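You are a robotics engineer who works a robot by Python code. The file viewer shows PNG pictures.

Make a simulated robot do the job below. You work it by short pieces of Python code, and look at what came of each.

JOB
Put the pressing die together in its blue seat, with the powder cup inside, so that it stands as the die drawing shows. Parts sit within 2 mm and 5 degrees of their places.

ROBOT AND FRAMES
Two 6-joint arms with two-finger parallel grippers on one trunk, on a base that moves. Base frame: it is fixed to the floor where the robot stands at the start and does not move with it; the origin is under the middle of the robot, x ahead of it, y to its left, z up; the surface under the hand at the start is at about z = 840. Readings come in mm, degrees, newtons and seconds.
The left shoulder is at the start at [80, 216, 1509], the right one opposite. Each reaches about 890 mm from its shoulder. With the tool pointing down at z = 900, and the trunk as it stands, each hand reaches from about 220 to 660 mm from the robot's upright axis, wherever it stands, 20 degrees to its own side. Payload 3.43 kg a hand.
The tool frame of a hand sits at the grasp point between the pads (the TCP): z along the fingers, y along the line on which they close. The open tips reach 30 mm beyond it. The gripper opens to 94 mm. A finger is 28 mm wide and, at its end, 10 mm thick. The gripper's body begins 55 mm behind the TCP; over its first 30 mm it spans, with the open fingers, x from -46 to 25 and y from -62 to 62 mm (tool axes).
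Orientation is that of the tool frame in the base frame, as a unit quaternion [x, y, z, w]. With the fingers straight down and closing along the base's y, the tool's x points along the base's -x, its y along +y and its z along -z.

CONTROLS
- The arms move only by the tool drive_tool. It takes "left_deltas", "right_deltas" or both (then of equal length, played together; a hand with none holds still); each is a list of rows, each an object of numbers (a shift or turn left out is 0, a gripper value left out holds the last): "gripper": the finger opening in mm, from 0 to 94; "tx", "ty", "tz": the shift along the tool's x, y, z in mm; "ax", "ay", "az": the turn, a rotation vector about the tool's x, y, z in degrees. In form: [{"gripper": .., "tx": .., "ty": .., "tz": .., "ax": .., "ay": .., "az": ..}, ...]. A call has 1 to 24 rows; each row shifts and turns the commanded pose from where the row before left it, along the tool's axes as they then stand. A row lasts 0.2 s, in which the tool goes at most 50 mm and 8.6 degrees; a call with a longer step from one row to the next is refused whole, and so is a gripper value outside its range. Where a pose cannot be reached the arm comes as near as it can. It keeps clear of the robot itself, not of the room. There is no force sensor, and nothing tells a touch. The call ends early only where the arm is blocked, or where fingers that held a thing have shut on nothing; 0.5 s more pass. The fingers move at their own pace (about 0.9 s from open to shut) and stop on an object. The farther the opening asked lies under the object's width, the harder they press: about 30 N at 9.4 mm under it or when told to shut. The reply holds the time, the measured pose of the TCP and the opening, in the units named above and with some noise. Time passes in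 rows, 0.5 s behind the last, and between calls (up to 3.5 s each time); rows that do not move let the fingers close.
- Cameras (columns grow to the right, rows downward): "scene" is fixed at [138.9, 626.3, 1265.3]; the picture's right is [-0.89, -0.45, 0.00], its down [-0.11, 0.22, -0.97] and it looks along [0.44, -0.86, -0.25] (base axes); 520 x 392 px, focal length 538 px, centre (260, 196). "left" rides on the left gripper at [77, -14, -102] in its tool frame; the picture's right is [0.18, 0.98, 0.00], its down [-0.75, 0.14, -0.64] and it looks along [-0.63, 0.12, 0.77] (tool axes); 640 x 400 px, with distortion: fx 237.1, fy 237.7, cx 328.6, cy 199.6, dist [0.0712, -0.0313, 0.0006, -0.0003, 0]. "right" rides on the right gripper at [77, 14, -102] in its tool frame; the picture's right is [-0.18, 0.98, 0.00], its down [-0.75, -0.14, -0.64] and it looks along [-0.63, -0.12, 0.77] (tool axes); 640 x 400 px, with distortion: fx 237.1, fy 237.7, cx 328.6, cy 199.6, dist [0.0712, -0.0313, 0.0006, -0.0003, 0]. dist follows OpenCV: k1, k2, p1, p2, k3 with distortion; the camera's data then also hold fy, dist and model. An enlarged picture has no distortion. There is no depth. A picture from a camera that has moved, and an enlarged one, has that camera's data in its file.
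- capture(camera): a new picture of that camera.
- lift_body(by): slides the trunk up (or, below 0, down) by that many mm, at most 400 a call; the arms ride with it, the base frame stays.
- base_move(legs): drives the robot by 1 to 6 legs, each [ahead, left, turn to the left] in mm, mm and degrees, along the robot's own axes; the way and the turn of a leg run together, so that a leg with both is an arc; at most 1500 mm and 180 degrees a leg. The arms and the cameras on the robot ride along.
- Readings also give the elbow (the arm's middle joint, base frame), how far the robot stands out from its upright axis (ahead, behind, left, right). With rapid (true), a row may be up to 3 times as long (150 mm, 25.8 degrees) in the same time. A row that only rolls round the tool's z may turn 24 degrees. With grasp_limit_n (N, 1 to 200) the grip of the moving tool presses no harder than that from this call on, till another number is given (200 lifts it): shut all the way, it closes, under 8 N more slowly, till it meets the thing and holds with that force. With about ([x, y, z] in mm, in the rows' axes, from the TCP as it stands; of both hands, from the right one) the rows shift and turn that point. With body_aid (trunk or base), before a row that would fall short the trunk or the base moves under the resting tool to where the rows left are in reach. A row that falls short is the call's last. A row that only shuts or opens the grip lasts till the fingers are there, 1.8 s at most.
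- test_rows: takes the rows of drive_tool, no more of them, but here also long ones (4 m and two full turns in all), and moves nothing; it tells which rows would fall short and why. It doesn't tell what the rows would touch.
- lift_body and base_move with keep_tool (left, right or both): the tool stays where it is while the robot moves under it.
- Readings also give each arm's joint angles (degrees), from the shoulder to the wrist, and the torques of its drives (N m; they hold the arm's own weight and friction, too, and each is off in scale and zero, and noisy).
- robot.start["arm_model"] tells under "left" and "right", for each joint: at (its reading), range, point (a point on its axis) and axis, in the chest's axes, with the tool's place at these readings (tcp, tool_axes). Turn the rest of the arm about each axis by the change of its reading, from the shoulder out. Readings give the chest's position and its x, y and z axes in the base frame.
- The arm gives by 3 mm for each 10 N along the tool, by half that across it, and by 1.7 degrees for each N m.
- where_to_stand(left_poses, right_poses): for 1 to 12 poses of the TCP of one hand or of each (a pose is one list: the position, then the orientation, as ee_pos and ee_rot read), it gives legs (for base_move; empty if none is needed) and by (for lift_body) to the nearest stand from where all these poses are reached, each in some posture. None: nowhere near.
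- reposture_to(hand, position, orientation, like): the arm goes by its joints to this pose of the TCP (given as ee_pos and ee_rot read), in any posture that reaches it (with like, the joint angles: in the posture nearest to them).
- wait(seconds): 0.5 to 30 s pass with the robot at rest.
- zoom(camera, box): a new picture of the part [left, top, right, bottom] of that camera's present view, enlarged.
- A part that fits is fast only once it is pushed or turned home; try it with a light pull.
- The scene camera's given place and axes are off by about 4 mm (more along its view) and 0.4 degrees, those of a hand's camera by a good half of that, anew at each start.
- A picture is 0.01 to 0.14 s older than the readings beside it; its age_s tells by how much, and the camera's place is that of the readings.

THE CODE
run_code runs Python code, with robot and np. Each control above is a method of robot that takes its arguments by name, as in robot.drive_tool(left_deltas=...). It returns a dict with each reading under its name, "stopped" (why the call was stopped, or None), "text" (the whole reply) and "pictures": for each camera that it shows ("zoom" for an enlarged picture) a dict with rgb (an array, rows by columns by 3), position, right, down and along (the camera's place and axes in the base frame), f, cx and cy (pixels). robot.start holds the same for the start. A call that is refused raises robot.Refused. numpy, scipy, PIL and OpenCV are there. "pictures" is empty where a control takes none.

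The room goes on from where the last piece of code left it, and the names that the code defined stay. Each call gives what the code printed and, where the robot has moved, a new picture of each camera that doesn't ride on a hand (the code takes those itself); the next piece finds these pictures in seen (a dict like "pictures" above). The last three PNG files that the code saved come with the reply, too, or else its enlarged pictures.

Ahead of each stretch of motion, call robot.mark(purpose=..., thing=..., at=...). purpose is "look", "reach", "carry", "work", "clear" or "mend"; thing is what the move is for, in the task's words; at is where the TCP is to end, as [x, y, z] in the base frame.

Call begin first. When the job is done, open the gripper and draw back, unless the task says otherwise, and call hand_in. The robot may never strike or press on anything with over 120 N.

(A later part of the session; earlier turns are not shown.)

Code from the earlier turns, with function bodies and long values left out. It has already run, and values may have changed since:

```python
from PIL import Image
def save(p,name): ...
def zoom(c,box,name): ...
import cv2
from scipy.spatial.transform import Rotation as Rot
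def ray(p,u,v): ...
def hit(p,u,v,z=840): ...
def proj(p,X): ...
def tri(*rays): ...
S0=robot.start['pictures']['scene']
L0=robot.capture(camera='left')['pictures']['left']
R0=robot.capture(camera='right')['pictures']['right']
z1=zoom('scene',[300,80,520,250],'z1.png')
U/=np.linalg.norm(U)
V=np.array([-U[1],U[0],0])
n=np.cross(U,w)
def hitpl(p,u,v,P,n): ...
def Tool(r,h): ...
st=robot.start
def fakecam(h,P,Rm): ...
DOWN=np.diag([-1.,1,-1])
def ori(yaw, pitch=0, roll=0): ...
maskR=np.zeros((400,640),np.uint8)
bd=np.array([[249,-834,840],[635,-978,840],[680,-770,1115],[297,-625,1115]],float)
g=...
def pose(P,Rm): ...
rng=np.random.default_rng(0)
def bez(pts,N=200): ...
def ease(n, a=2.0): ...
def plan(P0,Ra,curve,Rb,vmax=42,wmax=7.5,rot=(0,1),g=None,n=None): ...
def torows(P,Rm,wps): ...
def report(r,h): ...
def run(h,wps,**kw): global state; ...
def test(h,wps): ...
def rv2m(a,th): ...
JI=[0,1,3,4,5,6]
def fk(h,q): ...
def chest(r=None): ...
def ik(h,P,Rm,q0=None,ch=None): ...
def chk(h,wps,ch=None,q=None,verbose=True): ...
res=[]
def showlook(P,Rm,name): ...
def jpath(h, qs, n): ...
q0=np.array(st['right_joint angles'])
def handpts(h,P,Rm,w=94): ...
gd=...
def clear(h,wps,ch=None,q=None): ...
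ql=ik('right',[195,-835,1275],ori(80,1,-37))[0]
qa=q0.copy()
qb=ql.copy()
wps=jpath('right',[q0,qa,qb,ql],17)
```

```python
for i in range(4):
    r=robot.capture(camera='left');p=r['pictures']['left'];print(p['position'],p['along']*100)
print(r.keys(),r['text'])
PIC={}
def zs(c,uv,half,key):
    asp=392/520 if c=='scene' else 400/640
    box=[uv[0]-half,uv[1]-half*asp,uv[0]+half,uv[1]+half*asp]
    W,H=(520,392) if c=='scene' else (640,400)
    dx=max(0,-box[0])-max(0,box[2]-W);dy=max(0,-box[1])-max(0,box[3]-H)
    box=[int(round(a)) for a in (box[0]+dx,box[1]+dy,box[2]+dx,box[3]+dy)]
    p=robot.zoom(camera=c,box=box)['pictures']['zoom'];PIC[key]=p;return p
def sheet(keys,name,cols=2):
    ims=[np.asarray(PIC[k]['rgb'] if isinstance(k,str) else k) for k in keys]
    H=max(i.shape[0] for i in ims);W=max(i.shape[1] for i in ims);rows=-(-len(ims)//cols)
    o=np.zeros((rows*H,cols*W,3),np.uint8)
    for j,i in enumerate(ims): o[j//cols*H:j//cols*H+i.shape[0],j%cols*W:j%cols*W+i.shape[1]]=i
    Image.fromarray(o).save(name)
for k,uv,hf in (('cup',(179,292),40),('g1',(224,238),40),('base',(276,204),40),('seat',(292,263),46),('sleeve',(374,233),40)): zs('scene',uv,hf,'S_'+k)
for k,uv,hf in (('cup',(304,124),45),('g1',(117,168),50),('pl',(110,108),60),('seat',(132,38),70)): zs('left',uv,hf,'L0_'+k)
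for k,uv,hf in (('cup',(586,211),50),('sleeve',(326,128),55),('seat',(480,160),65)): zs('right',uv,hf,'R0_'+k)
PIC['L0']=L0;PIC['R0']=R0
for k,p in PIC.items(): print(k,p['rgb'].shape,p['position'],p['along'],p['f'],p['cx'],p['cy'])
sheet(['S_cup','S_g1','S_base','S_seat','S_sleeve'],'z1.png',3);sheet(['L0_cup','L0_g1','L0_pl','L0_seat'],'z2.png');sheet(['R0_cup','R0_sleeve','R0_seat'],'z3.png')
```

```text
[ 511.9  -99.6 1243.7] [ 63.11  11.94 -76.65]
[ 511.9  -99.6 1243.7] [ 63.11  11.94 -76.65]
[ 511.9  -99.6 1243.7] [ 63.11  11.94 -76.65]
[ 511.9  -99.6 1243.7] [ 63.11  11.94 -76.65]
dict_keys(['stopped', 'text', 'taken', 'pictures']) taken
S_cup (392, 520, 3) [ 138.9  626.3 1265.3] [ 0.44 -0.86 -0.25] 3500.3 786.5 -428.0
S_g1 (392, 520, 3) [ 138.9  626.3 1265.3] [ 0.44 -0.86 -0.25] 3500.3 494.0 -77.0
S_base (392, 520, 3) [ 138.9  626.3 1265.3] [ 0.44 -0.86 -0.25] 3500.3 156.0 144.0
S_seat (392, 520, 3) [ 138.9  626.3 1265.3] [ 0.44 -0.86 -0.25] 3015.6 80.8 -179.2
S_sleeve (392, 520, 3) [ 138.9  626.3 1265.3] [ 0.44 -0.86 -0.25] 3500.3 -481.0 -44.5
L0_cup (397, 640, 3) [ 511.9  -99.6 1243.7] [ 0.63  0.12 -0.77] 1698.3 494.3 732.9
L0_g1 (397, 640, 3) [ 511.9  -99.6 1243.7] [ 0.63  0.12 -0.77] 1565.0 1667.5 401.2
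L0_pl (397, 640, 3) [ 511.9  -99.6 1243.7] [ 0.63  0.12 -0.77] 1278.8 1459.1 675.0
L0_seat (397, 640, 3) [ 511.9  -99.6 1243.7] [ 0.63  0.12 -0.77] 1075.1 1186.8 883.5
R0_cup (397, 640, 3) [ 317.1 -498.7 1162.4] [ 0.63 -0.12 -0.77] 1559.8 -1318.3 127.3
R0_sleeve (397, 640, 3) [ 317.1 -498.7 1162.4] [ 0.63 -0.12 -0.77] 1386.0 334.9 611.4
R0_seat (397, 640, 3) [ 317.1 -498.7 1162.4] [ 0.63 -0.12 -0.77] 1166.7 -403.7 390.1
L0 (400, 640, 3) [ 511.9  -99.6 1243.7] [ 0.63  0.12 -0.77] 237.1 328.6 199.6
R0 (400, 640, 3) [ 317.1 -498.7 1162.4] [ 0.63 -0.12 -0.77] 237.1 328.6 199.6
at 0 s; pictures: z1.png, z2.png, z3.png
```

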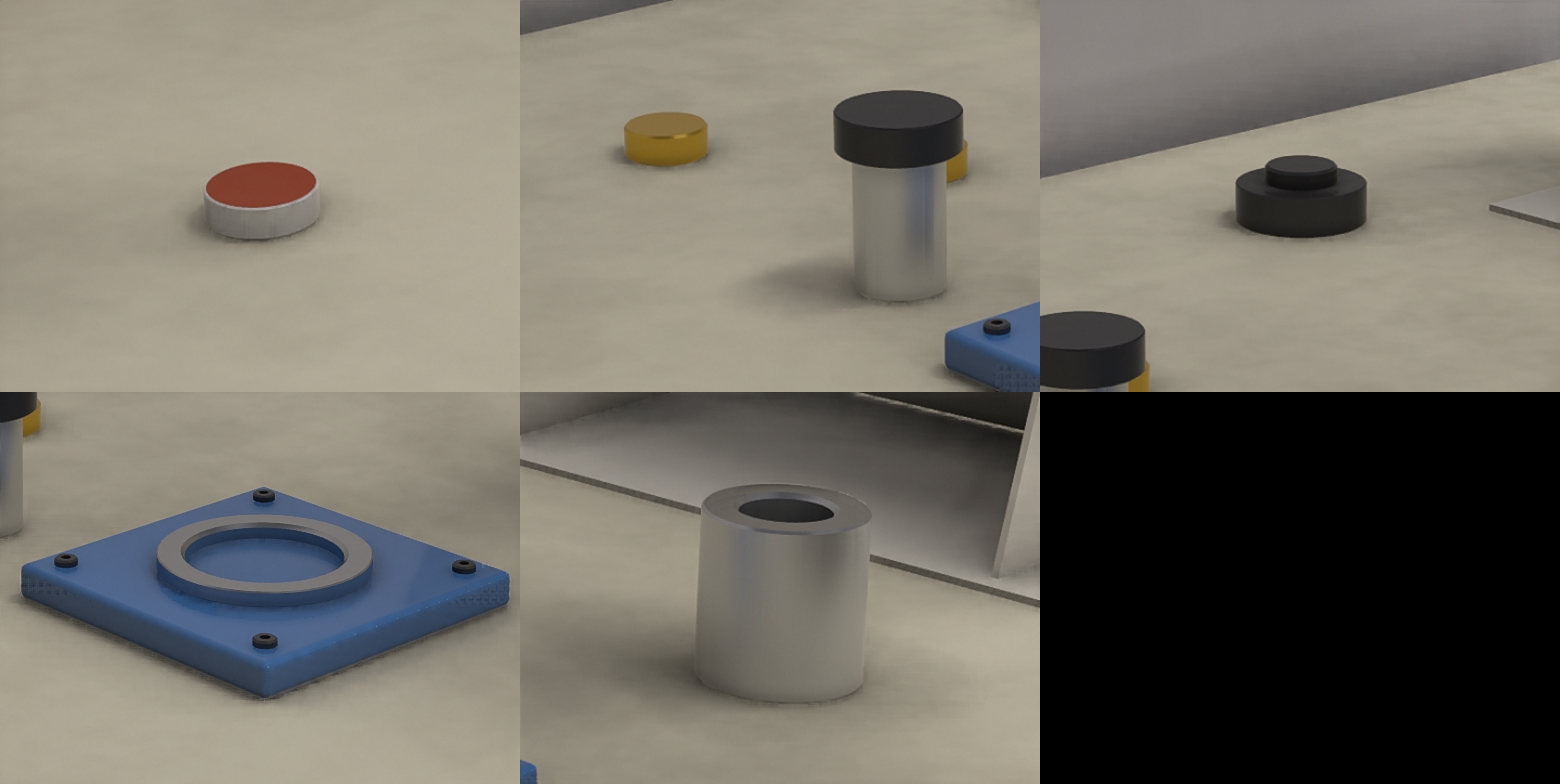

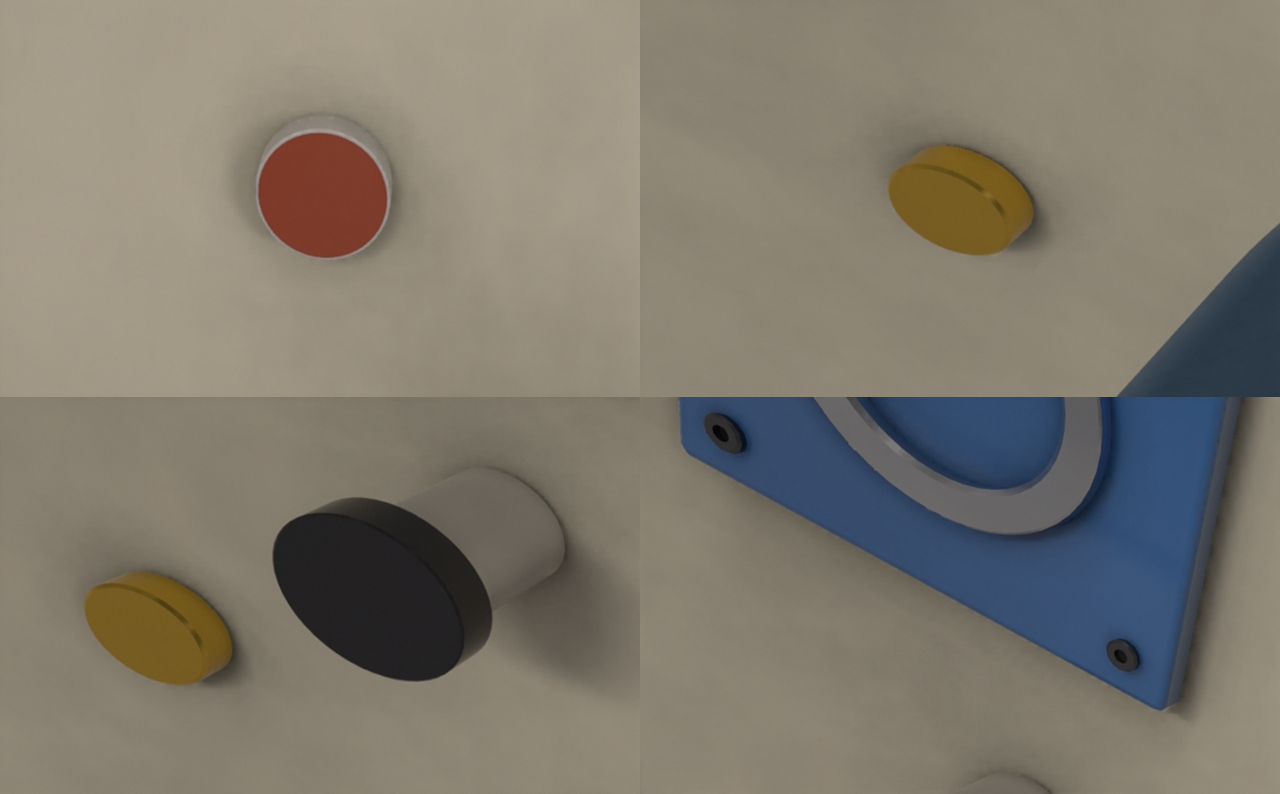

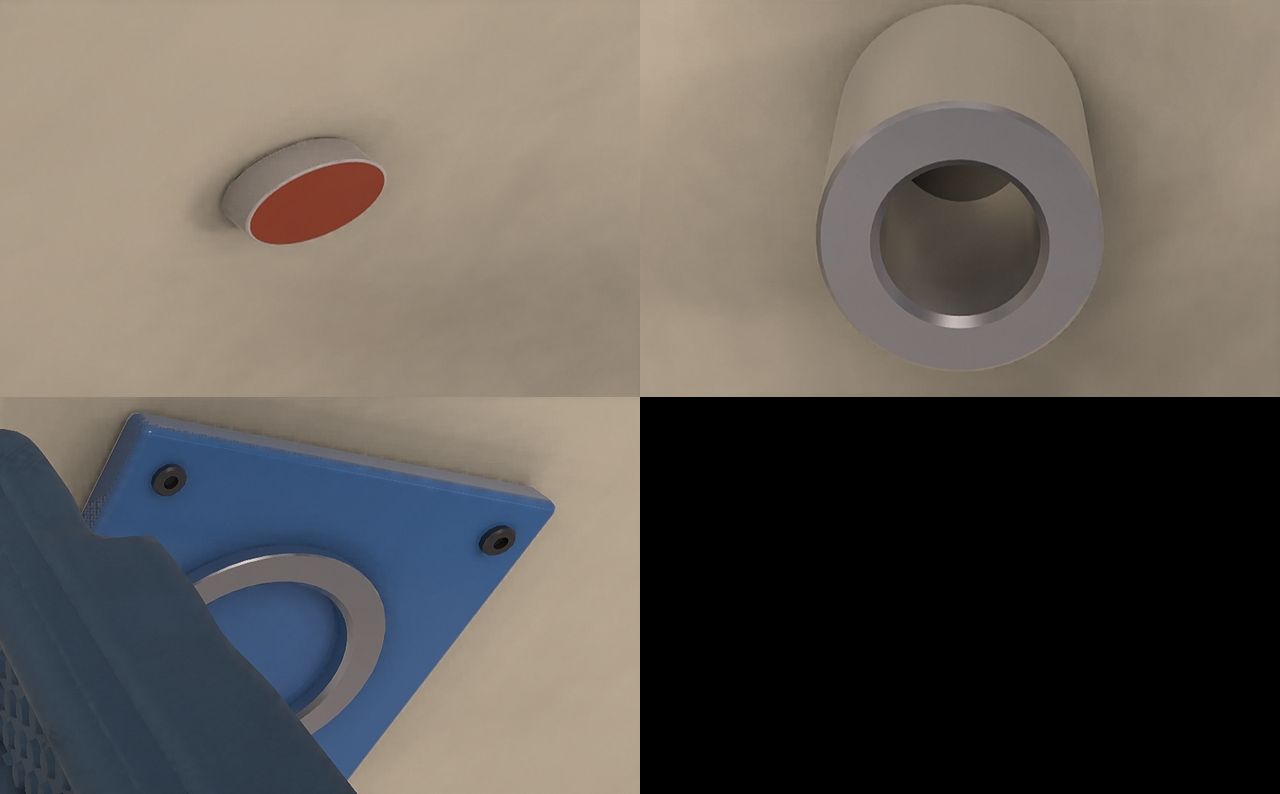

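```python
qa[0]=37;qa[1]=38;qb[0]=54
wps=jpath('right',[q0,qa,qb,ql],18)
clear('right',wps);r=test('right',wps)
if 'every row' in r['text']:
    robot.mark(purpose='look',thing='die drawing',at=[195,-835,1275])
    r=run('right',wps)
    print(r['text']);print(r['pictures'].keys())
    R1=robot.capture(camera='right')['pictures']['right'];save(R1,'right.png')
```

```text
min rows 13.397906263399946
[ 402. -517. 1065.] [  43.   16.   99.    0. -114.  -44.] e0.0 m1 hand 72 arm 208 elb [ 177. -308. 1169.] low 1035
[ 424. -528. 1085.] [  43.   19.   99.    1. -113.  -46.] e0.0 m2 hand 72 arm 221 elb [ 191. -318. 1177.] low 1052
[ 452. -543. 1113.] [  42.   22.   98.    2. -112.  -50.] e0.0 m3 hand 73 arm 233 elb [ 208. -332. 1188.] low 1076
[ 477. -559. 1142.] [  42.   26.   96.    4. -111.  -56.] e0.0 m4 hand 71 arm 241 elb [ 224. -347. 1200.] low 1102
[ 495. -576. 1169.] [  43.   30.   95.    6. -110.  -62.] e0.0 m5 hand 72 arm 245 elb [ 237. -363. 1214.] low 1126
[ 505. -596. 1193.] [  45.   34.   93.    9. -109.  -69.] e0.0 m6 hand 80 arm 245 elb [ 245. -380. 1228.] low 1148
[ 506. -619. 1214.] [  47.   37.   91.   12. -109.  -77.] e0.0 m6 hand 92 arm 242 elb [ 248. -398. 1241.] low 1167
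[ 499. -646. 1231.] [  50.   40.   88.   15. -109.  -85.] e0.0 m6 hand 95 arm 238 elb [ 246. -417. 1254.] low 1182
[ 480. -678. 1246.] [  55.   43.   85.   18. -109.  -95.] e0.0 m6 hand 84 arm 234 elb [ 237. -439. 1266.] low 1195
[ 453. -708. 1255.] [  59.   45.   82.   22. -109. -105.] e0.0 m6 hand 90 arm 232 elb [ 223. -458. 1277.] low 1203
[ 422. -736. 1262.] [  64.   46.   80.   25. -109. -113.] e0.0 m6 hand 103 arm 235 elb [ 206. -475. 1285.] low 1208
[ 389. -760. 1266.] [  69.   48.   78.   28. -109. -121.] e0.0 m6 hand 123 arm 241 elb [ 186. -489. 1291.] low 1211
[ 352. -781. 1269.] [  73.   49.   76.   30. -109. -128.] e0.0 m6 hand 147 arm 251 elb [ 166. -500. 1297.] low 1213
[ 315. -799. 1271.] [  78.   50.   74.   33. -109. -135.] e0.0 m6 hand 173 arm 263 elb [ 145. -509. 1301.] low 1215
[ 276. -814. 1273.] [  82.   50.   72.   35. -109. -142.] e0.0 m6 hand 197 arm 278 elb [ 122. -516. 1305.] low 1215
[ 236. -826. 1274.] [  86.   51.   70.   37. -109. -148.] e0.0 m6 hand 220 arm 295 elb [  99. -520. 1309.] low 1216
[ 205. -833. 1275.] [  90.   51.   69.   39. -109. -152.] e0.0 m6 hand 238 arm 308 elb [  82. -523. 1311.] low 1216
[ 195. -835. 1275.] [  91.   52.   69.   39. -109. -153.] e0.0 m6 hand 245 arm 313 elb [  76. -523. 1312.] low 1217
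18 rows
every row is in reach
t 4.1 stopped None right [ 196.  -836.6 1275.7] cmd [ 195.   -834.97 1275.  ] rot err [-0.14 -0.05  0.02] w 94.0
  joints [90.6, 51.8, 0.0, 68.1, 39.0, -108.9, -153.5] torq [0.21, 24.18, 0.47, 6.3, 0.49, 0.37, -0.09] elbow [77.1, -521.4, 1311.6] chest [0.5, -0.8, 1508.2]
t: 4.1
left_ee_pos: [591.2, -86.2, 1141.6]
left_ee_rot: [0.0, 1.0, 0.0, 0.0]
left_width: 94.0
left_joint angles: [-30.6, 44.5, 0.0, 65.0, 0.0, -109.5, 30.6]
left_joint torques: [-0.61, 20.95, 0.66, 7.61, 0.06, -0.05, 0.13]
left_elbow: [322.9, 71.5, 1276.1]
right_ee_pos: [196.0, -836.6, 1275.7]
right_ee_rot: [-0.608, 0.728, -0.239, 0.21]
right_width: 94.0
right_joint angles: [90.6, 51.8, 0.0, 68.1, 39.0, -108.9, -153.5]
right_joint torques: [0.21, 24.18, 0.47, 6.3, 0.49, 0.37, -0.09]
right_elbow: [77.1, -521.4, 1311.6]
right joints allow a turn about the tool's z of: [320.0, -10.0]
trunk travel left (down, up): [-840.0, 0.0]
robot x, y, heading: [4.1, 3.1, -0.0]
stands out: [642.0, 332.0, 311.0, 927.0]
chest position: [0.5, -0.8, 1508.2]
chest axes: [[1.0, 0.0001, -0.0004], [-0.0001, 1.0, 0.0002], [0.0004, -0.0002, 1.0]]
dict_keys([])
at 4 s; pictures: scene, right.png
```

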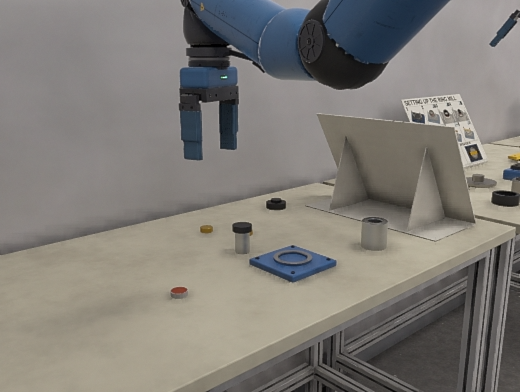

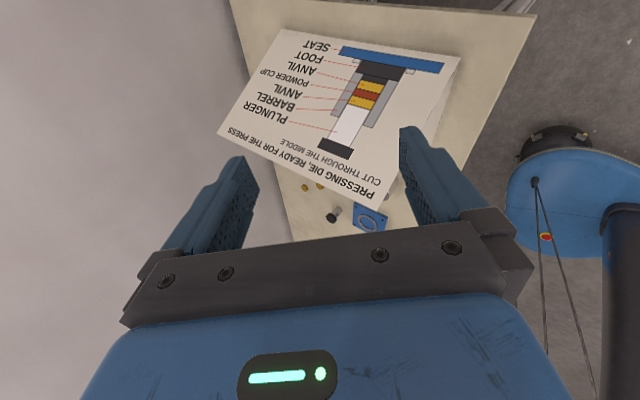

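```python
PIC['R1']=R1
pa=zs('right',(338,118),150,'R1_board');pb=zs('right',(372,102),100,'R1_draw');pc=zs('right',(372,82),60,'R1_draw2')
cs=[(281,28.5),(461,57),(380,209),(217,133)]
rs=[ray(R1,*c) for c in cs]
print(tri(rs[1],ray(z1,417,330)),tri(rs[2],ray(z1,367,108)),tri(rs[3],ray(z1,51,77)))
def warp(p,sc=3):
    uv=np.array([proj(p,o+500*d)[0] for o,d in rs],np.float32)
    dst=np.array([[400,335],[0,335],[0,0],[400,0]],np.float32)*sc
    return cv2.warpPerspective(p['rgb'],cv2.getPerspectiveTransform(uv,dst),(400*sc,335*sc),flags=cv2.INTER_CUBIC)
Image.fromarray(warp(pa)).save('z1.png');Image.fromarray(warp(pc,5)[600:,:1300]).save('z2.png')
zs('right',(345,205),55,'R1_seat');zs('right',(560,190),110,'R1_robot');sheet(['R1_seat','R1_robot'],'z3.png')
```

```text
(array([ 248.04, -795.4 ,  853.04]), [np.float64(1.877138609627739), np.float64(1.877138609627772)]) (array([ 300.05, -659.8 , 1108.61]), [np.float64(3.3141422961441576), np.float64(3.314142296144265)]) (array([ 690.64, -806.44, 1109.12]), [np.float64(0.5713919956113654), np.float64(0.5713919956113529)])
at 4 s; pictures: z1.png, z2.png, z3.png
```

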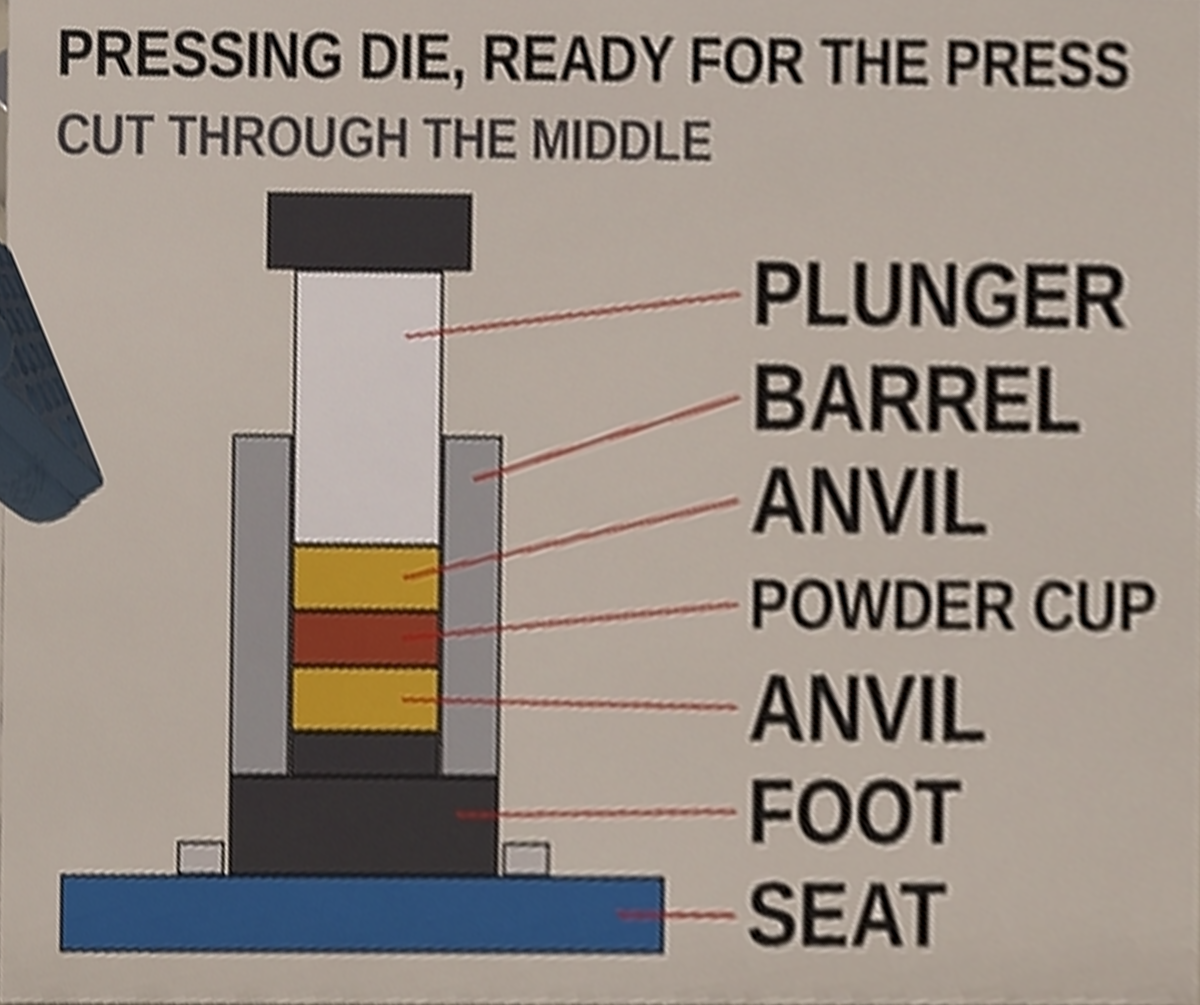

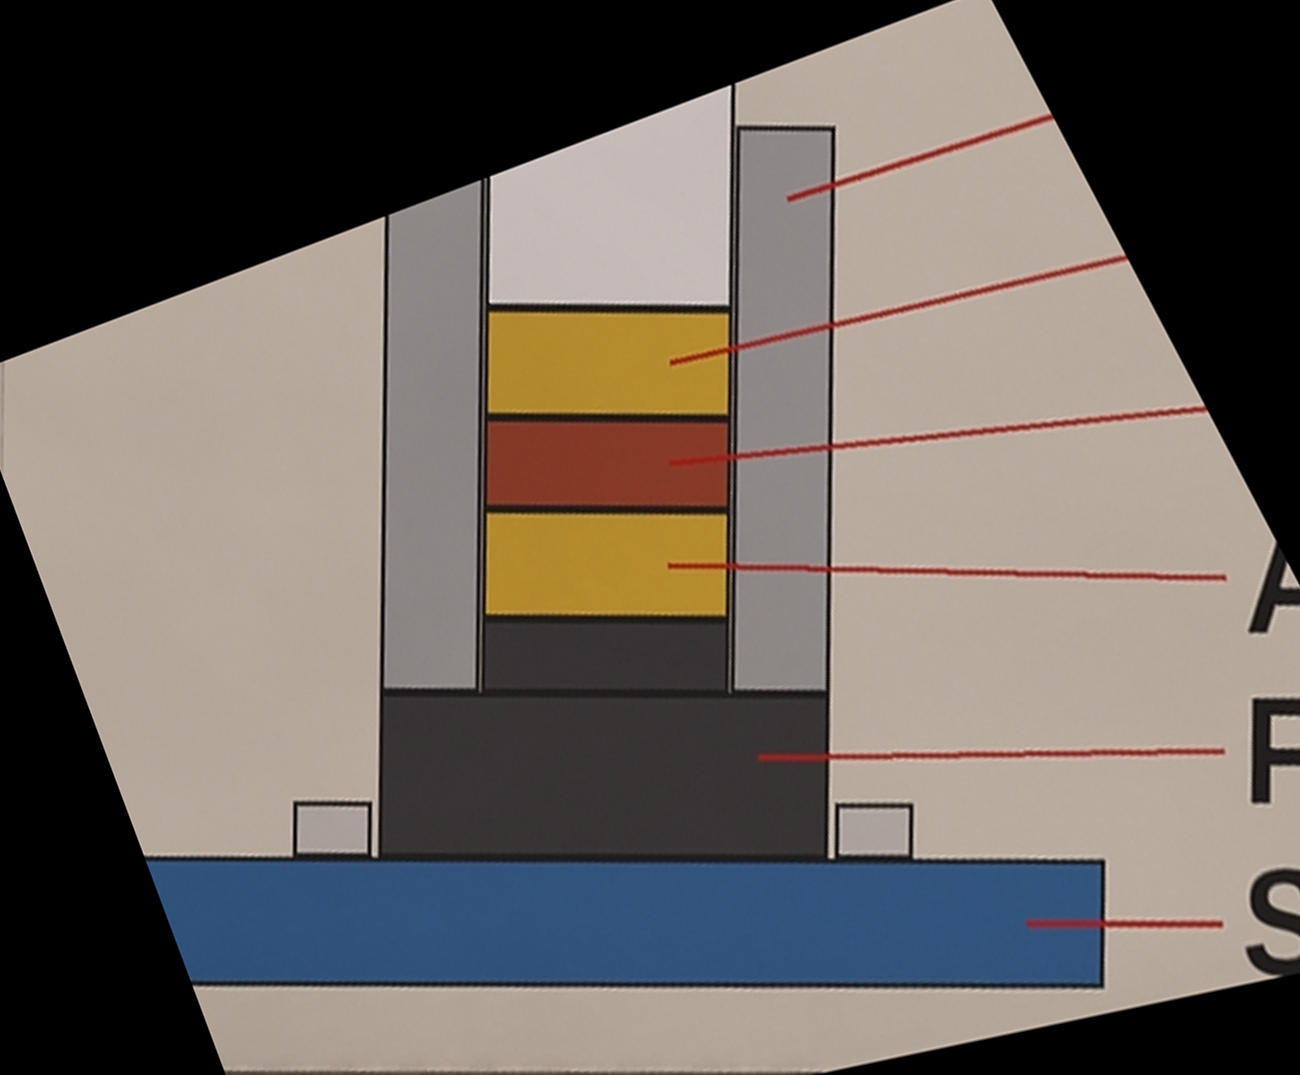

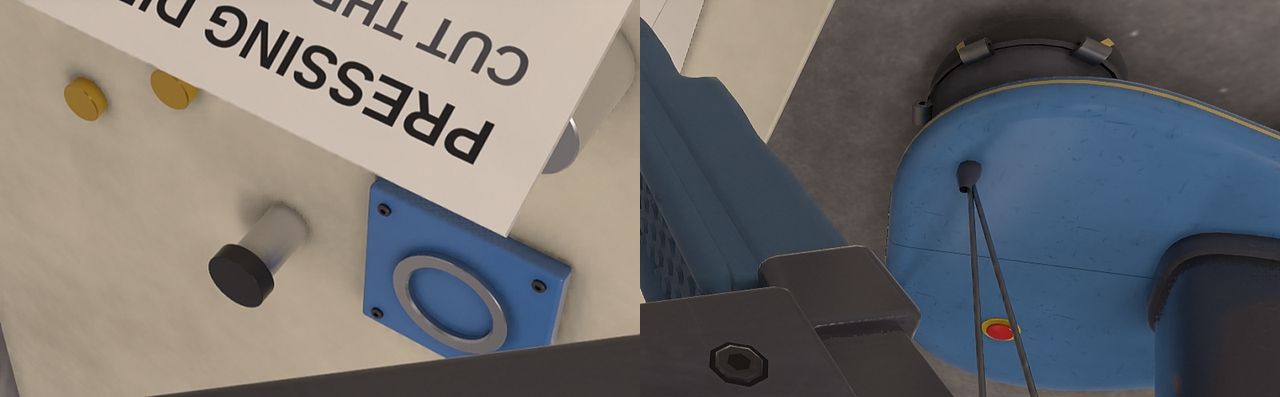

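```python
print(R1['position'],R1['along'],proj(R1,R1['position']+[0,0,-1000]))
for nme,uv in dict(rodfoot=(535,181),estop=(546,236),wheel=(553,125),rimR=(560,147),rimF=(507,190),rimFL=(540,249),rimL=(590,259),trunk=(601,232),trunk2=(625,202)).items():
    print(nme,[hit(R1,*uv,z).round(0) for z in (50,150,250,350,500)])
for nme,uv in dict(rod1=(546,340),rod2=(594,399)).items():
    print(nme,[hit(R1,*uv,z).round(0) for z in (400,600,800,900,1000,1100)])
p=robot.zoom(camera='right',box=[420,110,640,400])['pictures']['zoom'];save(p,'z1.png')
p=zs('right',(570,350),70,'tmp');save(p,'z2.png')
p=zs('right',(550,205),60,'tmp');save(p,'z3.png')
```

```text
[ 111.  -900.7 1346.8] [ 0.66  0.53 -0.53] [[584.87 -66.58]]
rodfoot [array([166.,   5.,  50.]), array([162., -64., 150.]), array([ 157., -134.,  250.]), array([ 153., -204.,  350.]), array([ 147., -309.,  500.])]
estop [array([ 87., 364.,  50.]), array([ 89., 266., 150.]), array([ 91., 169., 250.]), array([ 92.,  71., 350.]), array([ 95., -75., 500.])]
wheel [array([ 137., -284.,   50.]), array([ 135., -332.,  150.]), array([ 133., -379.,  250.]), array([ 131., -427.,  350.]), array([ 128., -498.,  500.])]
rimR [array([ 102., -181.,   50.]), array([ 103., -236.,  150.]), array([ 104., -292.,  250.]), array([ 104., -347.,  350.]), array([ 105., -431.,  500.])]
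rimF [array([271.,  76.,  50.]), array([259.,   0., 150.]), array([247., -75., 250.]), array([ 234., -150.,  350.]), array([ 216., -263.,  500.])]
rimFL [array([100., 475.,  50.]), array([101., 369., 150.]), array([102., 263., 250.]), array([103., 157., 350.]), array([104.,  -2., 500.])]
rimL [array([-96., 471.,  50.]), array([-80., 365., 150.]), array([-64., 259., 250.]), array([-48., 154., 350.]), array([-24.,  -5., 500.])]
trunk [array([-99., 272.,  50.]), array([-83., 182., 150.]), array([-67.,  91., 250.]), array([-51.,   1., 350.]), array([ -26., -135.,  500.])]
trunk2 [array([-137.,   80.,   50.]), array([-118.,    5.,  150.]), array([-99., -71., 250.]), array([ -80., -147.,  350.]), array([ -51., -260.,  500.])]
rod1 [array([ 10., 800., 400.]), array([ 32., 440., 600.]), array([ 53.,  81., 800.]), array([ 64., -98., 900.]), array([  74., -278., 1000.]), array([  85., -457., 1100.])]
rod2 [array([-263., 1242.,  400.]), array([-184.,  790.,  600.]), array([-105.,  337.,  800.]), array([-66., 111., 900.]), array([ -26., -116., 1000.]), array([  13., -342., 1100.])]
at 4 s; pictures: z1.png, z2.png, z3.png
```

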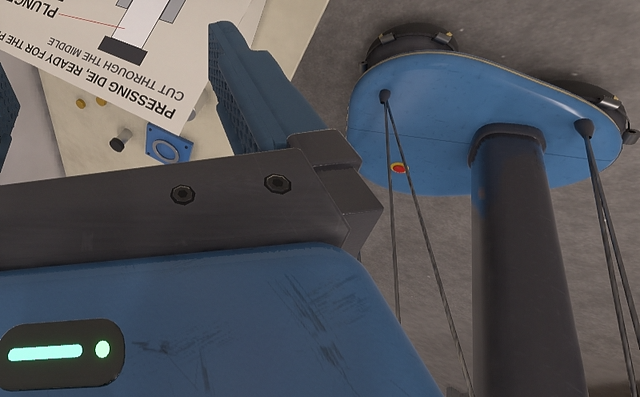

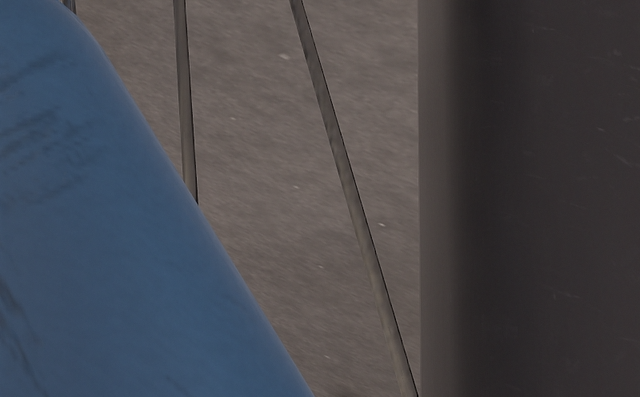

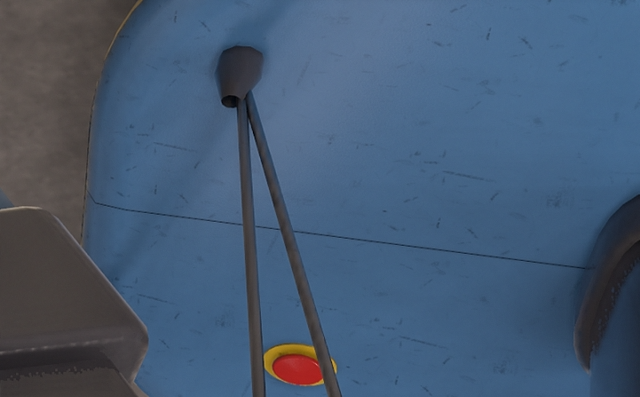

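```python
from scipy.optimize import least_squares
from scipy.ndimage import map_coordinates, gaussian_filter
def corr(p,x):
    # x: translation (cam axes, mm), rotation (cam axes, deg)
    A=np.stack([p['right'],p['down'],p['along']],1)
    d=dict(p);d['position']=p['position']+A@x[:3];B=A@Rot.from_rotvec(x[3:6],degrees=True).as_matrix()
    d['right'],d['down'],d['along']=B.T;return d
obs=[('S_seat','sFL',(264.5,637.5-392)),('S_seat','sFR',(463.5,563.5-392)),('S_seat','sBR',(263.5,493.5-392)),('S_seat','sBL',(65.5,558-392)),
('L0_seat','sBR',(721-640,433-397)),('L0_seat','sBL',(1121-640,656-397)),
('R0_seat','sFR',(170,482-397)),('R0_seat','sFL',(500,542.5-397)),
('R1_seat','sBR',(383,210.5)),('R1_seat','sBL',(376,313.5)),('R1_seat','sFR',(538,287)),
('S_cup','cup',(261.5,184)),('L0_cup','cup',(322.5,194.5)),('R0_cup','cup',(317,202)),
('S_g1','g1',(666-520,124)),('L0_g1','g1',(946-640,210)),('R1_seat','g1',(82,102)),
('S_g1','pl',(898-520,109)),('L0_pl','pl',(371,595-397)),('R1_seat','pl',(236,281)),
('S_sleeve','bar',(786.5-520,507-392)),('R0_sleeve','bar',(960-640,229))]
names=sorted({o[1] for o in obs});cams=['S','L0','R0','R1']
X0={n:tri(*[ray(PIC[k],*uv) for k,m,uv in obs if m==n])[0] for n in names}
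def res(x):
    c=x[:24].reshape(4,6);X=dict(zip(names,x[24:].reshape(-1,3)));r=[]
    for k,n,uv in obs: r+=list(proj(corr(PIC[k],c[cams.index(k.split('_')[0])]),X[n])[0]-uv)
    r+=list((c/np.array([[4,4,6,.4,.4,.4]]+[[2.4,2.4,2.4,.25,.25,.25]]*3)).ravel())
    r+=list((c[2]-c[3])/np.array([1.2,1.2,1.2,.15,.15,.15]))
    zz=np.array([X[s][2] for s in ('sFL','sFR','sBL','sBR')]);r+=list((zz-zz.mean())/0.1)
    r.append((X['g1'][2]-X['cup'][2]-2)/0.7)
    return np.array(r)
s=least_squares(res,np.r_[np.zeros(24),np.concatenate([X0[n] for n in names])])
CC=dict(zip(cams,s.x[:24].reshape(4,6)));XX=dict(zip(names,s.x[24:].reshape(-1,3)))
print(CC);print(s.fun[:2*len(obs)].reshape(-1,2).T)
for n_ in names: print(n_,XX[n_],XX[n_]@U,XX[n_]@V)
print([np.linalg.norm(XX[a]-XX[b]) for a,b in (('sFL','sFR'),('sFR','sBR'),('sBR','sBL'),('sBL','sFL'))])
zt=XX['cup'][2]-10;print('table',zt)
X=hit(corr(PIC['S_base'],CC['S']),261.5,165,zt+26);print('foot',X,X@U,X@V)
for uv in [(516,232),(210,385)]:
    X=hit(corr(S0,CC['S']),*uv,zt);print(X,X@U,X@V)
for uv in [(537,14),(463,170)]:
    X=hit(corr(R1,CC['R1']),*uv,zt);print(X,X@U,X@V)
for c,uv in ((cs[2],(367,108)),(cs[3],(51,77))):
    X,e=tri(ray(corr(R1,CC['R1']),*c),ray(corr(z1,CC['S']),*uv));print('board',X,X@U,X@V,e)
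```

```text
{'S': array([-0.53,  1.28,  0.38, -0.02,  0.14,  0.21]), 'L0': array([-2.14,  1.25,  2.06,  0.15, -0.  ,  0.17]), 'R0': array([ 1.2 , -0.29, -1.67, -0.03,  0.35, -0.13]), 'R1': array([ 1.2 , -0.28, -1.41, -0.03,  0.28, -0.15])}
[[-0.37 -1.57 -0.08 -0.03  0.19  0.23 -0.4  -0.01  1.03 -0.18 -0.64  0.37  0.04  0.1  -0.72  0.02 -0.6   0.67 -0.52  0.48  1.44  0.26]
 [-0.64 -0.6  -0.84 -0.39  0.09 -0.2  -1.68 -0.43 -0.54 -0.24 -0.17  0.51 -0.12  0.81 -0.28 -0.81 -0.11  1.16  0.99  1.09  0.77  0.88]]
bar [ 431.42 -520.21  905.9 ] 585.9309681548674 -336.7934752614686
cup [ 677.96 -111.05  853.8 ] 674.0558467254081 132.7112372195036
g1 [ 831.44 -444.61  855.98] 934.3588469670658 -126.24634119589359
pl [ 682.02 -357.33  907.29] 763.8692107769157 -96.64547612639416
sBL [ 618.44 -304.68  860.12] 685.9040106448833 -69.52148032873093
sBR [ 580.98 -401.78  860.13] 684.7101028494843 -173.5849896861946
sFL [ 522.54 -267.96  860.12] 583.2176499727684 -68.59784646959801
sFR [ 485.42 -364.68  860.14] 582.216497360418 -172.19582799210667
[np.float64(103.60282179999103), np.float64(102.50302030592336), np.float64(104.07035796694218), np.float64(102.69051465928092)]
table 843.803874612707
foot [ 767.5 -714.   869.8] 968.5254380643154 -401.00676728867467
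[ 147.54 -779.4   843.8 ] 410.44236073448457 -678.7970485956153
[481.83  98.93 843.8 ] 416.9422275069346 260.974687851192
[ 154.13 -826.62  843.8 ] 433.10889768346215 -720.744960213933
[ 248.22 -567.94  843.8 ] 430.9363183519588 -445.4959821041269
board [ 297.12 -658.82 1105.97] 508.495890264832 -513.5711338276167 [np.float64(2.7293593107170038), np.float64(2.7293593107169443)]
board [ 686.17 -805.12 1107.53] 924.1437103055147 -514.7896121064877 [np.float64(0.06531300033636783), np.float64(0.06531300033591633)]
at 4 s; pictures: none, as the robot has not moved
```

```python
def basis(nv):
    nv=np.array(nv,float);nv/=np.linalg.norm(nv);a=np.array([1.,0,0])-nv*nv[0];a/=np.linalg.norm(a);return a,np.cross(nv,a),nv
def circ(C,r,th,nv=(0,0,1)):
    a,b,_=basis(nv);th=np.asarray(th)[:,None];return np.array(C)+r*(np.cos(th)*a+np.sin(th)*b)
def search(p,uv,nr,w,thr=2.0,sig=0.8,wt=None):
    im=gaussian_filter(np.asarray(p['rgb']).astype(float),(sig,sig,0));H,W=im.shape[:2]
    ts=np.arange(-w,w+0.01,0.25);tg=np.stack([-nr[:,1],nr[:,0]],1)
    prof=0
    for o in (-1.5,0,1.5):
        pts=uv[:,None]+ts[None,:,None]*nr[:,None]+o*tg[:,None]
        prof=prof+np.stack([map_coordinates(im[...,c],[pts[...,1]-0.5,pts[...,0]-0.5],order=1,mode='nearest') for c in range(3)],-1)/3
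    gr=gaussian_filter(prof,(0,2,0),order=(0,1,0),mode='nearest')*4
    gr=np.linalg.norm(gr,axis=2) if wt is None else gr@np.array(wt,float)
    j=gr.argmax(1);i=np.arange(len(uv));ok=(j>1)&(j<len(ts)-2)&(gr[i,j]>thr);j=np.clip(j,1,len(ts)-2)
    a,b,c=gr[i,j-1],gr[i,j],gr[i,j+1];t=ts[j]+0.25*np.clip(0.5*(a-c)/(a-2*b+c-1e-9),-1,1)
    e=uv+t[:,None]*nr;ok&=(e[:,0]>3)&(e[:,0]<W-3)&(e[:,1]>3)&(e[:,1]<H-3)
    return e,ok
def geom(cam,f,N=60):
    # f: ('c',C,r,(a0,a1),nv) arc, angles from the direction toward the camera; ('s',C,r,(h0,h1),nv,side) silhouette
    C=np.array(f[1],float);r=f[2];nv=f[4] if len(f)>4 and f[4] is not None else (0,0,1)
    a,b,nv=basis(nv);d=cam['position']-C;t0=np.arctan2(d@b,d@a)
    if f[0]=='c':
        th=t0+np.radians(np.linspace(*f[3],N));return proj(cam,circ(C,r,th,nv)),proj(cam,circ(C,r,th+0.01,nv))
    al=np.arccos(min(1,r/np.hypot(d@a,d@b)))*f[5]
    X=circ(C,r,[t0+al],nv)+np.linspace(*f[3],N//3)[:,None]*nv
    return proj(cam,X),proj(cam,X+0.1*nv)
def nrm(a,b):
    t=b-a;t/=np.linalg.norm(t,axis=1)[:,None];return np.stack([t[:,1],-t[:,0]],1)
def fit(model,x0,ws=(6,3,2),prior=None,name=None,thr=2.0,cols=2,scale=1):
    # model(x)-> list of (key,cam,feature)
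    x=np.array(x0,float)
    for w in ws:
        E=[]
        for k,cam,f in model(x):
            a,b=geom(cam,f);nr=nrm(a,b);e,ok=search(cam,a,nr,w,thr);E.append((e,nr,ok))
        def res(x):
            r=[(((geom(cam,f)[0]-e)*nr).sum(1))[ok] for (k,cam,f),(e,nr,ok) in zip(model(x),E)]
            r=np.concatenate(r);r=np.sign(r)*np.sqrt(0.25*np.log1p(r*r/0.25))
            return np.r_[r,prior(x) if prior else []]
        s=least_squares(res,x);x=s.x
    ims={}
    for i,(k,cam,f) in enumerate(model(x)):
        im=ims.setdefault(k,cv2.resize(np.asarray(cam['rgb']),None,fx=scale,fy=scale,interpolation=cv2.INTER_CUBIC))
        if len(ws):
            e,nr,ok=E[i]
            for u,v in e[ok]*scale: im[int(v),int(u)]=(255,0,255)
        for u,v in geom(cam,f)[0]*scale:
            if 0<=u<im.shape[1] and 0<=v<im.shape[0]: im[int(v),int(u)]=(0,255,0)
    if name: sheet(list(ims.values()),name,min(cols,len(ims)))
    if len(ws): print('rms %.2f n %d'%(np.sqrt(np.mean(s.fun**2)),len(s.fun)))
    return x
cam0=lambda k:corr(PIC[k],CC[k.split('_')[0]])
Z=np.array([0,0,1.])
def m_bar(x):
    C=x[:3];ro,ri,H,ci,co=x[3:8];a=cam0('R0_sleeve');b=cam0('S_sleeve')
    return [('a',a,('c',C,ri+ci,(-180,180))),('a',a,('c',C-ci*Z,ri,(40,320))),('a',a,('c',C-co*Z,ro,(60,130))),('a',a,('c',C-co*Z,ro,(-130,-60))),('a',a,('c',C,ro-co,(-90,90))),('a',a,('c',C-(H-co)*Z,ro,(-50,50))),
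     ('b',b,('s',C,ro,(-55,-4),None,1)),('b',b,('s',C,ro,(-55,-4),None,-1)),('b',b,('c',C-(H-co)*Z,ro,(-70,70))),('b',b,('c',C,ro-co,(120,240)))]
xb=fit(m_bar,[*XX['bar'],28.5,16,62,2,1],ws=(4,3,2),name='z1.png');print('barrel',xb)
def m_disc(keys,ch=1):
    def m(x):
        C=x[:3];r,H=x[3:5];L=[]
        for k in keys:
            a=cam0(k);L+=[(k,a,('c',C,r-ch,(120,240))),(k,a,('c',C-(H-ch)*Z,r,(-70,70))),(k,a,('s',C,r,(-H+2,-2),None,1)),(k,a,('s',C,r,(-H+2,-2),None,-1))]
        return L
    return m
xc=fit(m_disc(['S_cup','L0_cup','R0_cup'],0.2),[*XX['cup'],15.5,10],name='z2.png');print('cup',xc)
xg=fit(m_disc(['S_g1','L0_g1','R1_seat'],0.8),[*XX['g1'],15.5,12],name='z3.png');print('g1',xg)
```

```text
rms 0.52 n 317
barrel [ 432.51 -520.47  905.8    28.32   16.28   61.75    1.27    0.13]
rms 0.41 n 461
cup [ 678.52 -110.95  853.73   15.4    10.53]
rms 0.52 n 480
g1 [ 831.82 -443.47  856.87   15.77   12.83]
at 4 s; pictures: z1.png, z2.png, z3.png
```

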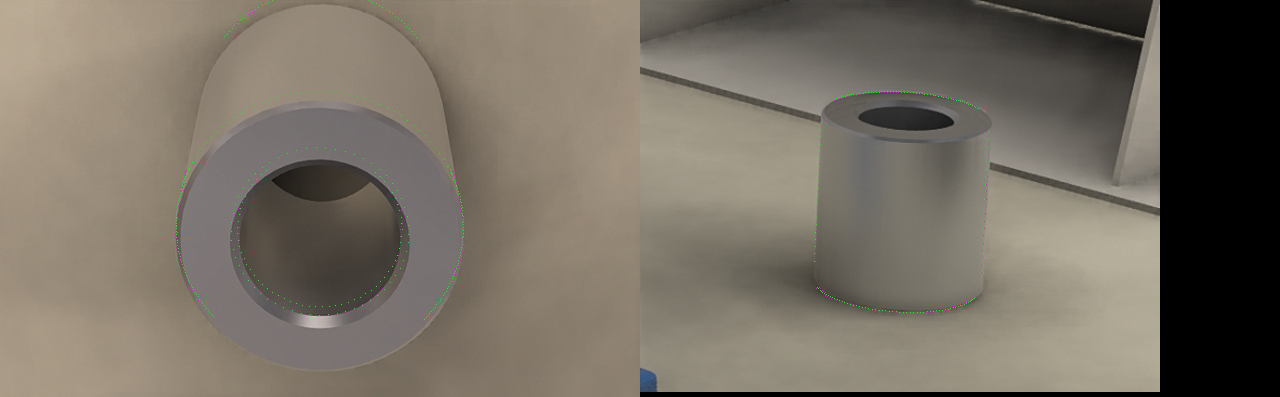

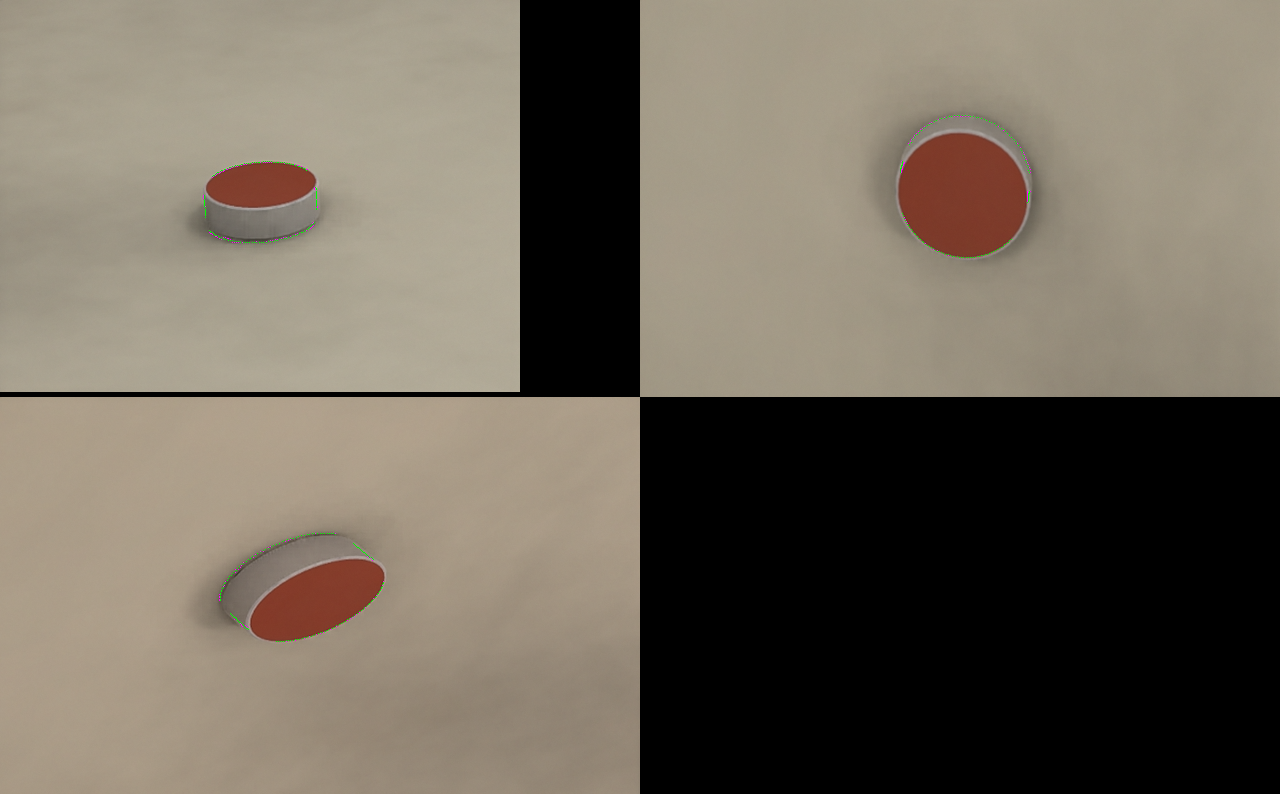

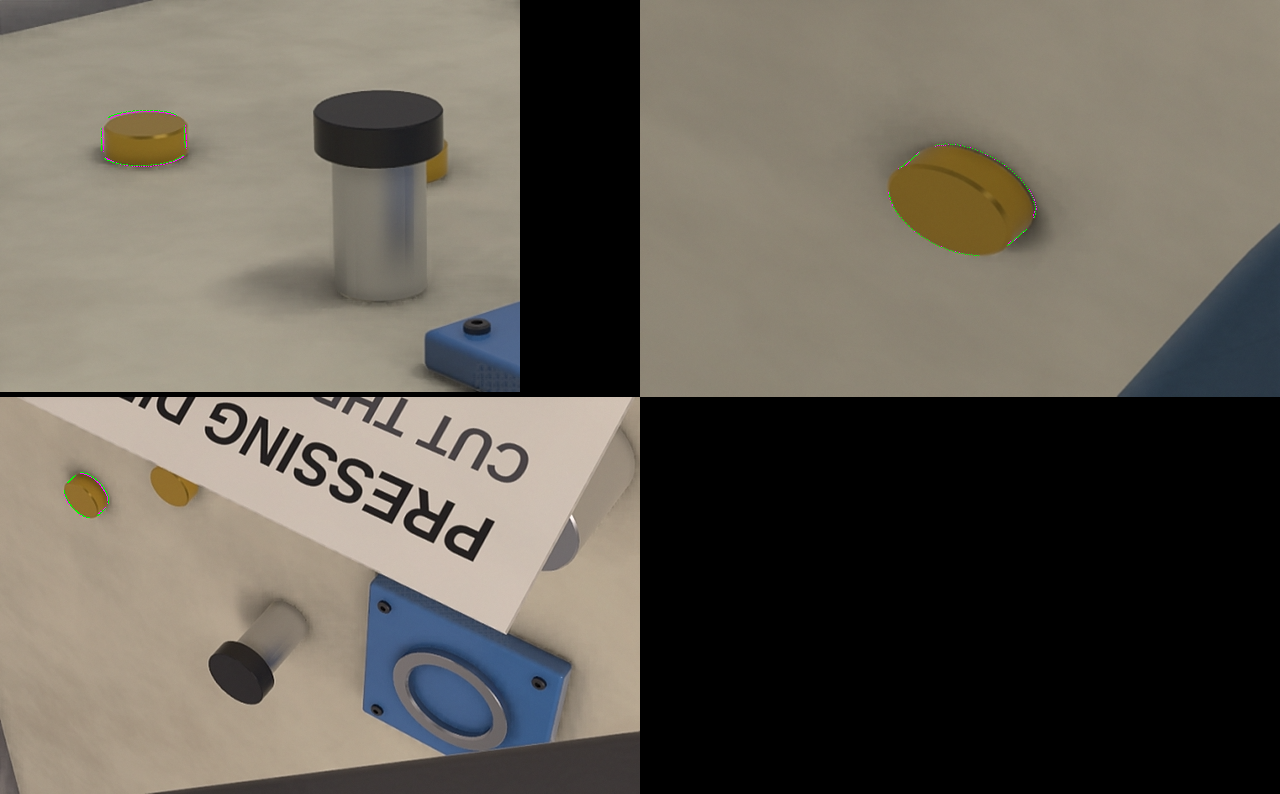

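```python
obs[-1]=('R0_sleeve','bar',(320,242));obs[-2]=('S_sleeve','bar',(786.5-520,506.5-392))
s=least_squares(res,s.x)
CC=dict(zip(cams,s.x[:24].reshape(4,6)));XX=dict(zip(names,s.x[24:].reshape(-1,3)))
print(CC);print(s.fun[:2*len(obs)].reshape(-1,2).T)
for n_ in names: print(n_,XX[n_],XX[n_]@U,XX[n_]@V)
zt=XX['cup'][2]-10
xb=fit(m_bar,[*XX['bar'],28.5,16.2,62,1.8,1],ws=(3,2,2),name='z1.png');print('barrel',xb)
def m_foot0(x):
    C=np.array([x[0],x[1],zt]);R_,r,H,h=x[2:6];a=cam0('S_base')
    return [('a',a,('c',C+0.8*Z,R_,(-80,80))),('a',a,('c',C+H*Z,R_-.8,(100,135))),('a',a,('c',C+H*Z,R_-.8,(-135,-100))),('a',a,('c',C+(H+h)*Z,r-.8,(110,250)))]+[('a',a,('s',C,R_,(2,H-2),None,s_)) for s_ in (1,-1)]+[('a',a,('s',C,r,(H+h-3,H+h-1.5),None,s_)) for s_ in (1,-1)]
X=hit(cam0('S_base'),261.5,165,zt+26)
xf=fit(m_foot0,[X[0],X[1],28.5,15.5,18,8],ws=(4,3,2),name='z2.png',scale=2);print('foot',xf)
def m_pl(x):
    C=x[:3];R_,r,h,H=x[3:7];L=[]
    for k in ('S_g1','L0_pl','R1_seat'):
        a=cam0(k);L+=[(k,a,('c',C,R_-.5,(110,250))),(k,a,('c',C-(h-.5)*Z,R_,(-70,70))),(k,a,('c',C-(H-1)*Z,r,(-70,70)))]+[(k,a,('s',C,R_,(-h+2,-2),None,s_)) for s_ in (1,-1)]+[(k,a,('s',C,r,(-H+3,-35),None,s_)) for s_ in (1,-1)]
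    return L
xp=fit(m_pl,[*XX['pl'],21.5,15.5,14,64],ws=(5,3,2),name='z3.png');print('plunger',xp)
def m_ring(x):
    L=[]
    for k,rg in (('S_seat',(-180,180)),('L0_seat',(-60,100)),('R0_seat',(-120,10)),('R1_seat',(-180,180))):
        a=cam0(k);L+=[(k,a,('c',x[:3],x[3],rg))]
    return L
c=np.mean([XX[k] for k in ('sFL','sFR','sBL','sBR')],0)
xr=fit(m_ring,[c[0],c[1],zt+20,39.5]);print('ring',xr)
X=hit(cam0('L0_pl'),145,636-397,zt+12)
xg2=fit(m_disc(['L0_pl'],.8),[*X,15.5,12],prior=lambda x:[(x[2]-zt-12)*10]);print('g2',xg2,xg2[:3]@U,xg2[:3]@V)
```

```text
{'S': array([ 0.97,  1.52,  0.65, -0.02, -0.01,  0.14]), 'L0': array([-2.29,  1.37,  2.82,  0.1 ,  0.05,  0.08]), 'R0': array([ 1.51, -0.22, -2.07, -0.01,  0.26, -0.05]), 'R1': array([ 1.44, -0.27, -1.78, -0.01,  0.21, -0.1 ])}
[[ 0.11 -0.38 -0.09 -0.14  0.24  0.27 -0.14  0.09  0.56 -0.15 -0.27 -0.11 -0.14  0.09 -0.49  0.07 -0.63  0.86 -0.46  0.56  0.19  0.03]
 [-0.16  0.19 -0.71 -0.53 -0.06 -0.29 -0.43  0.1  -0.54 -0.32 -0.13  0.12 -0.15  0.17 -0.3  -0.66 -0.05  1.13  1.12  1.04  0.1   0.12]]
bar [ 433.68 -520.67  906.15] 588.2139367915722 -336.43145696993525
cup [ 678.94 -110.9   853.41] 674.9237544933864 133.19579502408482
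g1 [ 833.33 -444.46  855.46] 936.0834964279311 -125.44938957506135
pl [ 683.4  -357.1   906.99] 765.0782522551028 -95.95543499547716
sBL [ 619.66 -304.48  859.92] 686.978398062046 -68.9058791693974
sBR [ 582.37 -401.57  859.93] 685.9424628936363 -172.9002166745424
sFL [ 523.27 -267.66  859.92] 583.8008884225193 -68.06653991859959
sFR [ 486.12 -364.4   859.94] 582.7754713567697 -171.68915839623108
rms 0.43 n 456
barrel [ 434.52 -520.84  905.64   28.58   16.44   61.19    1.73    0.  ]
rms 0.21 n 320
foot [ 770.77 -715.28   28.66   15.7    18.4     7.7 ]
rms 0.50 n 770
plunger [ 684.7  -357.78  907.24   21.88   15.95   13.92   63.75]
rms 0.40 n 192
ring [ 553.03 -334.33  863.16   39.71]
rms 0.23 n 161
g2 [ 735.27 -468.47  855.41   15.96   11.5 ] 852.5773089482341 -182.1987737625838
at 4 s; pictures: z1.png, z2.png, z3.png
```

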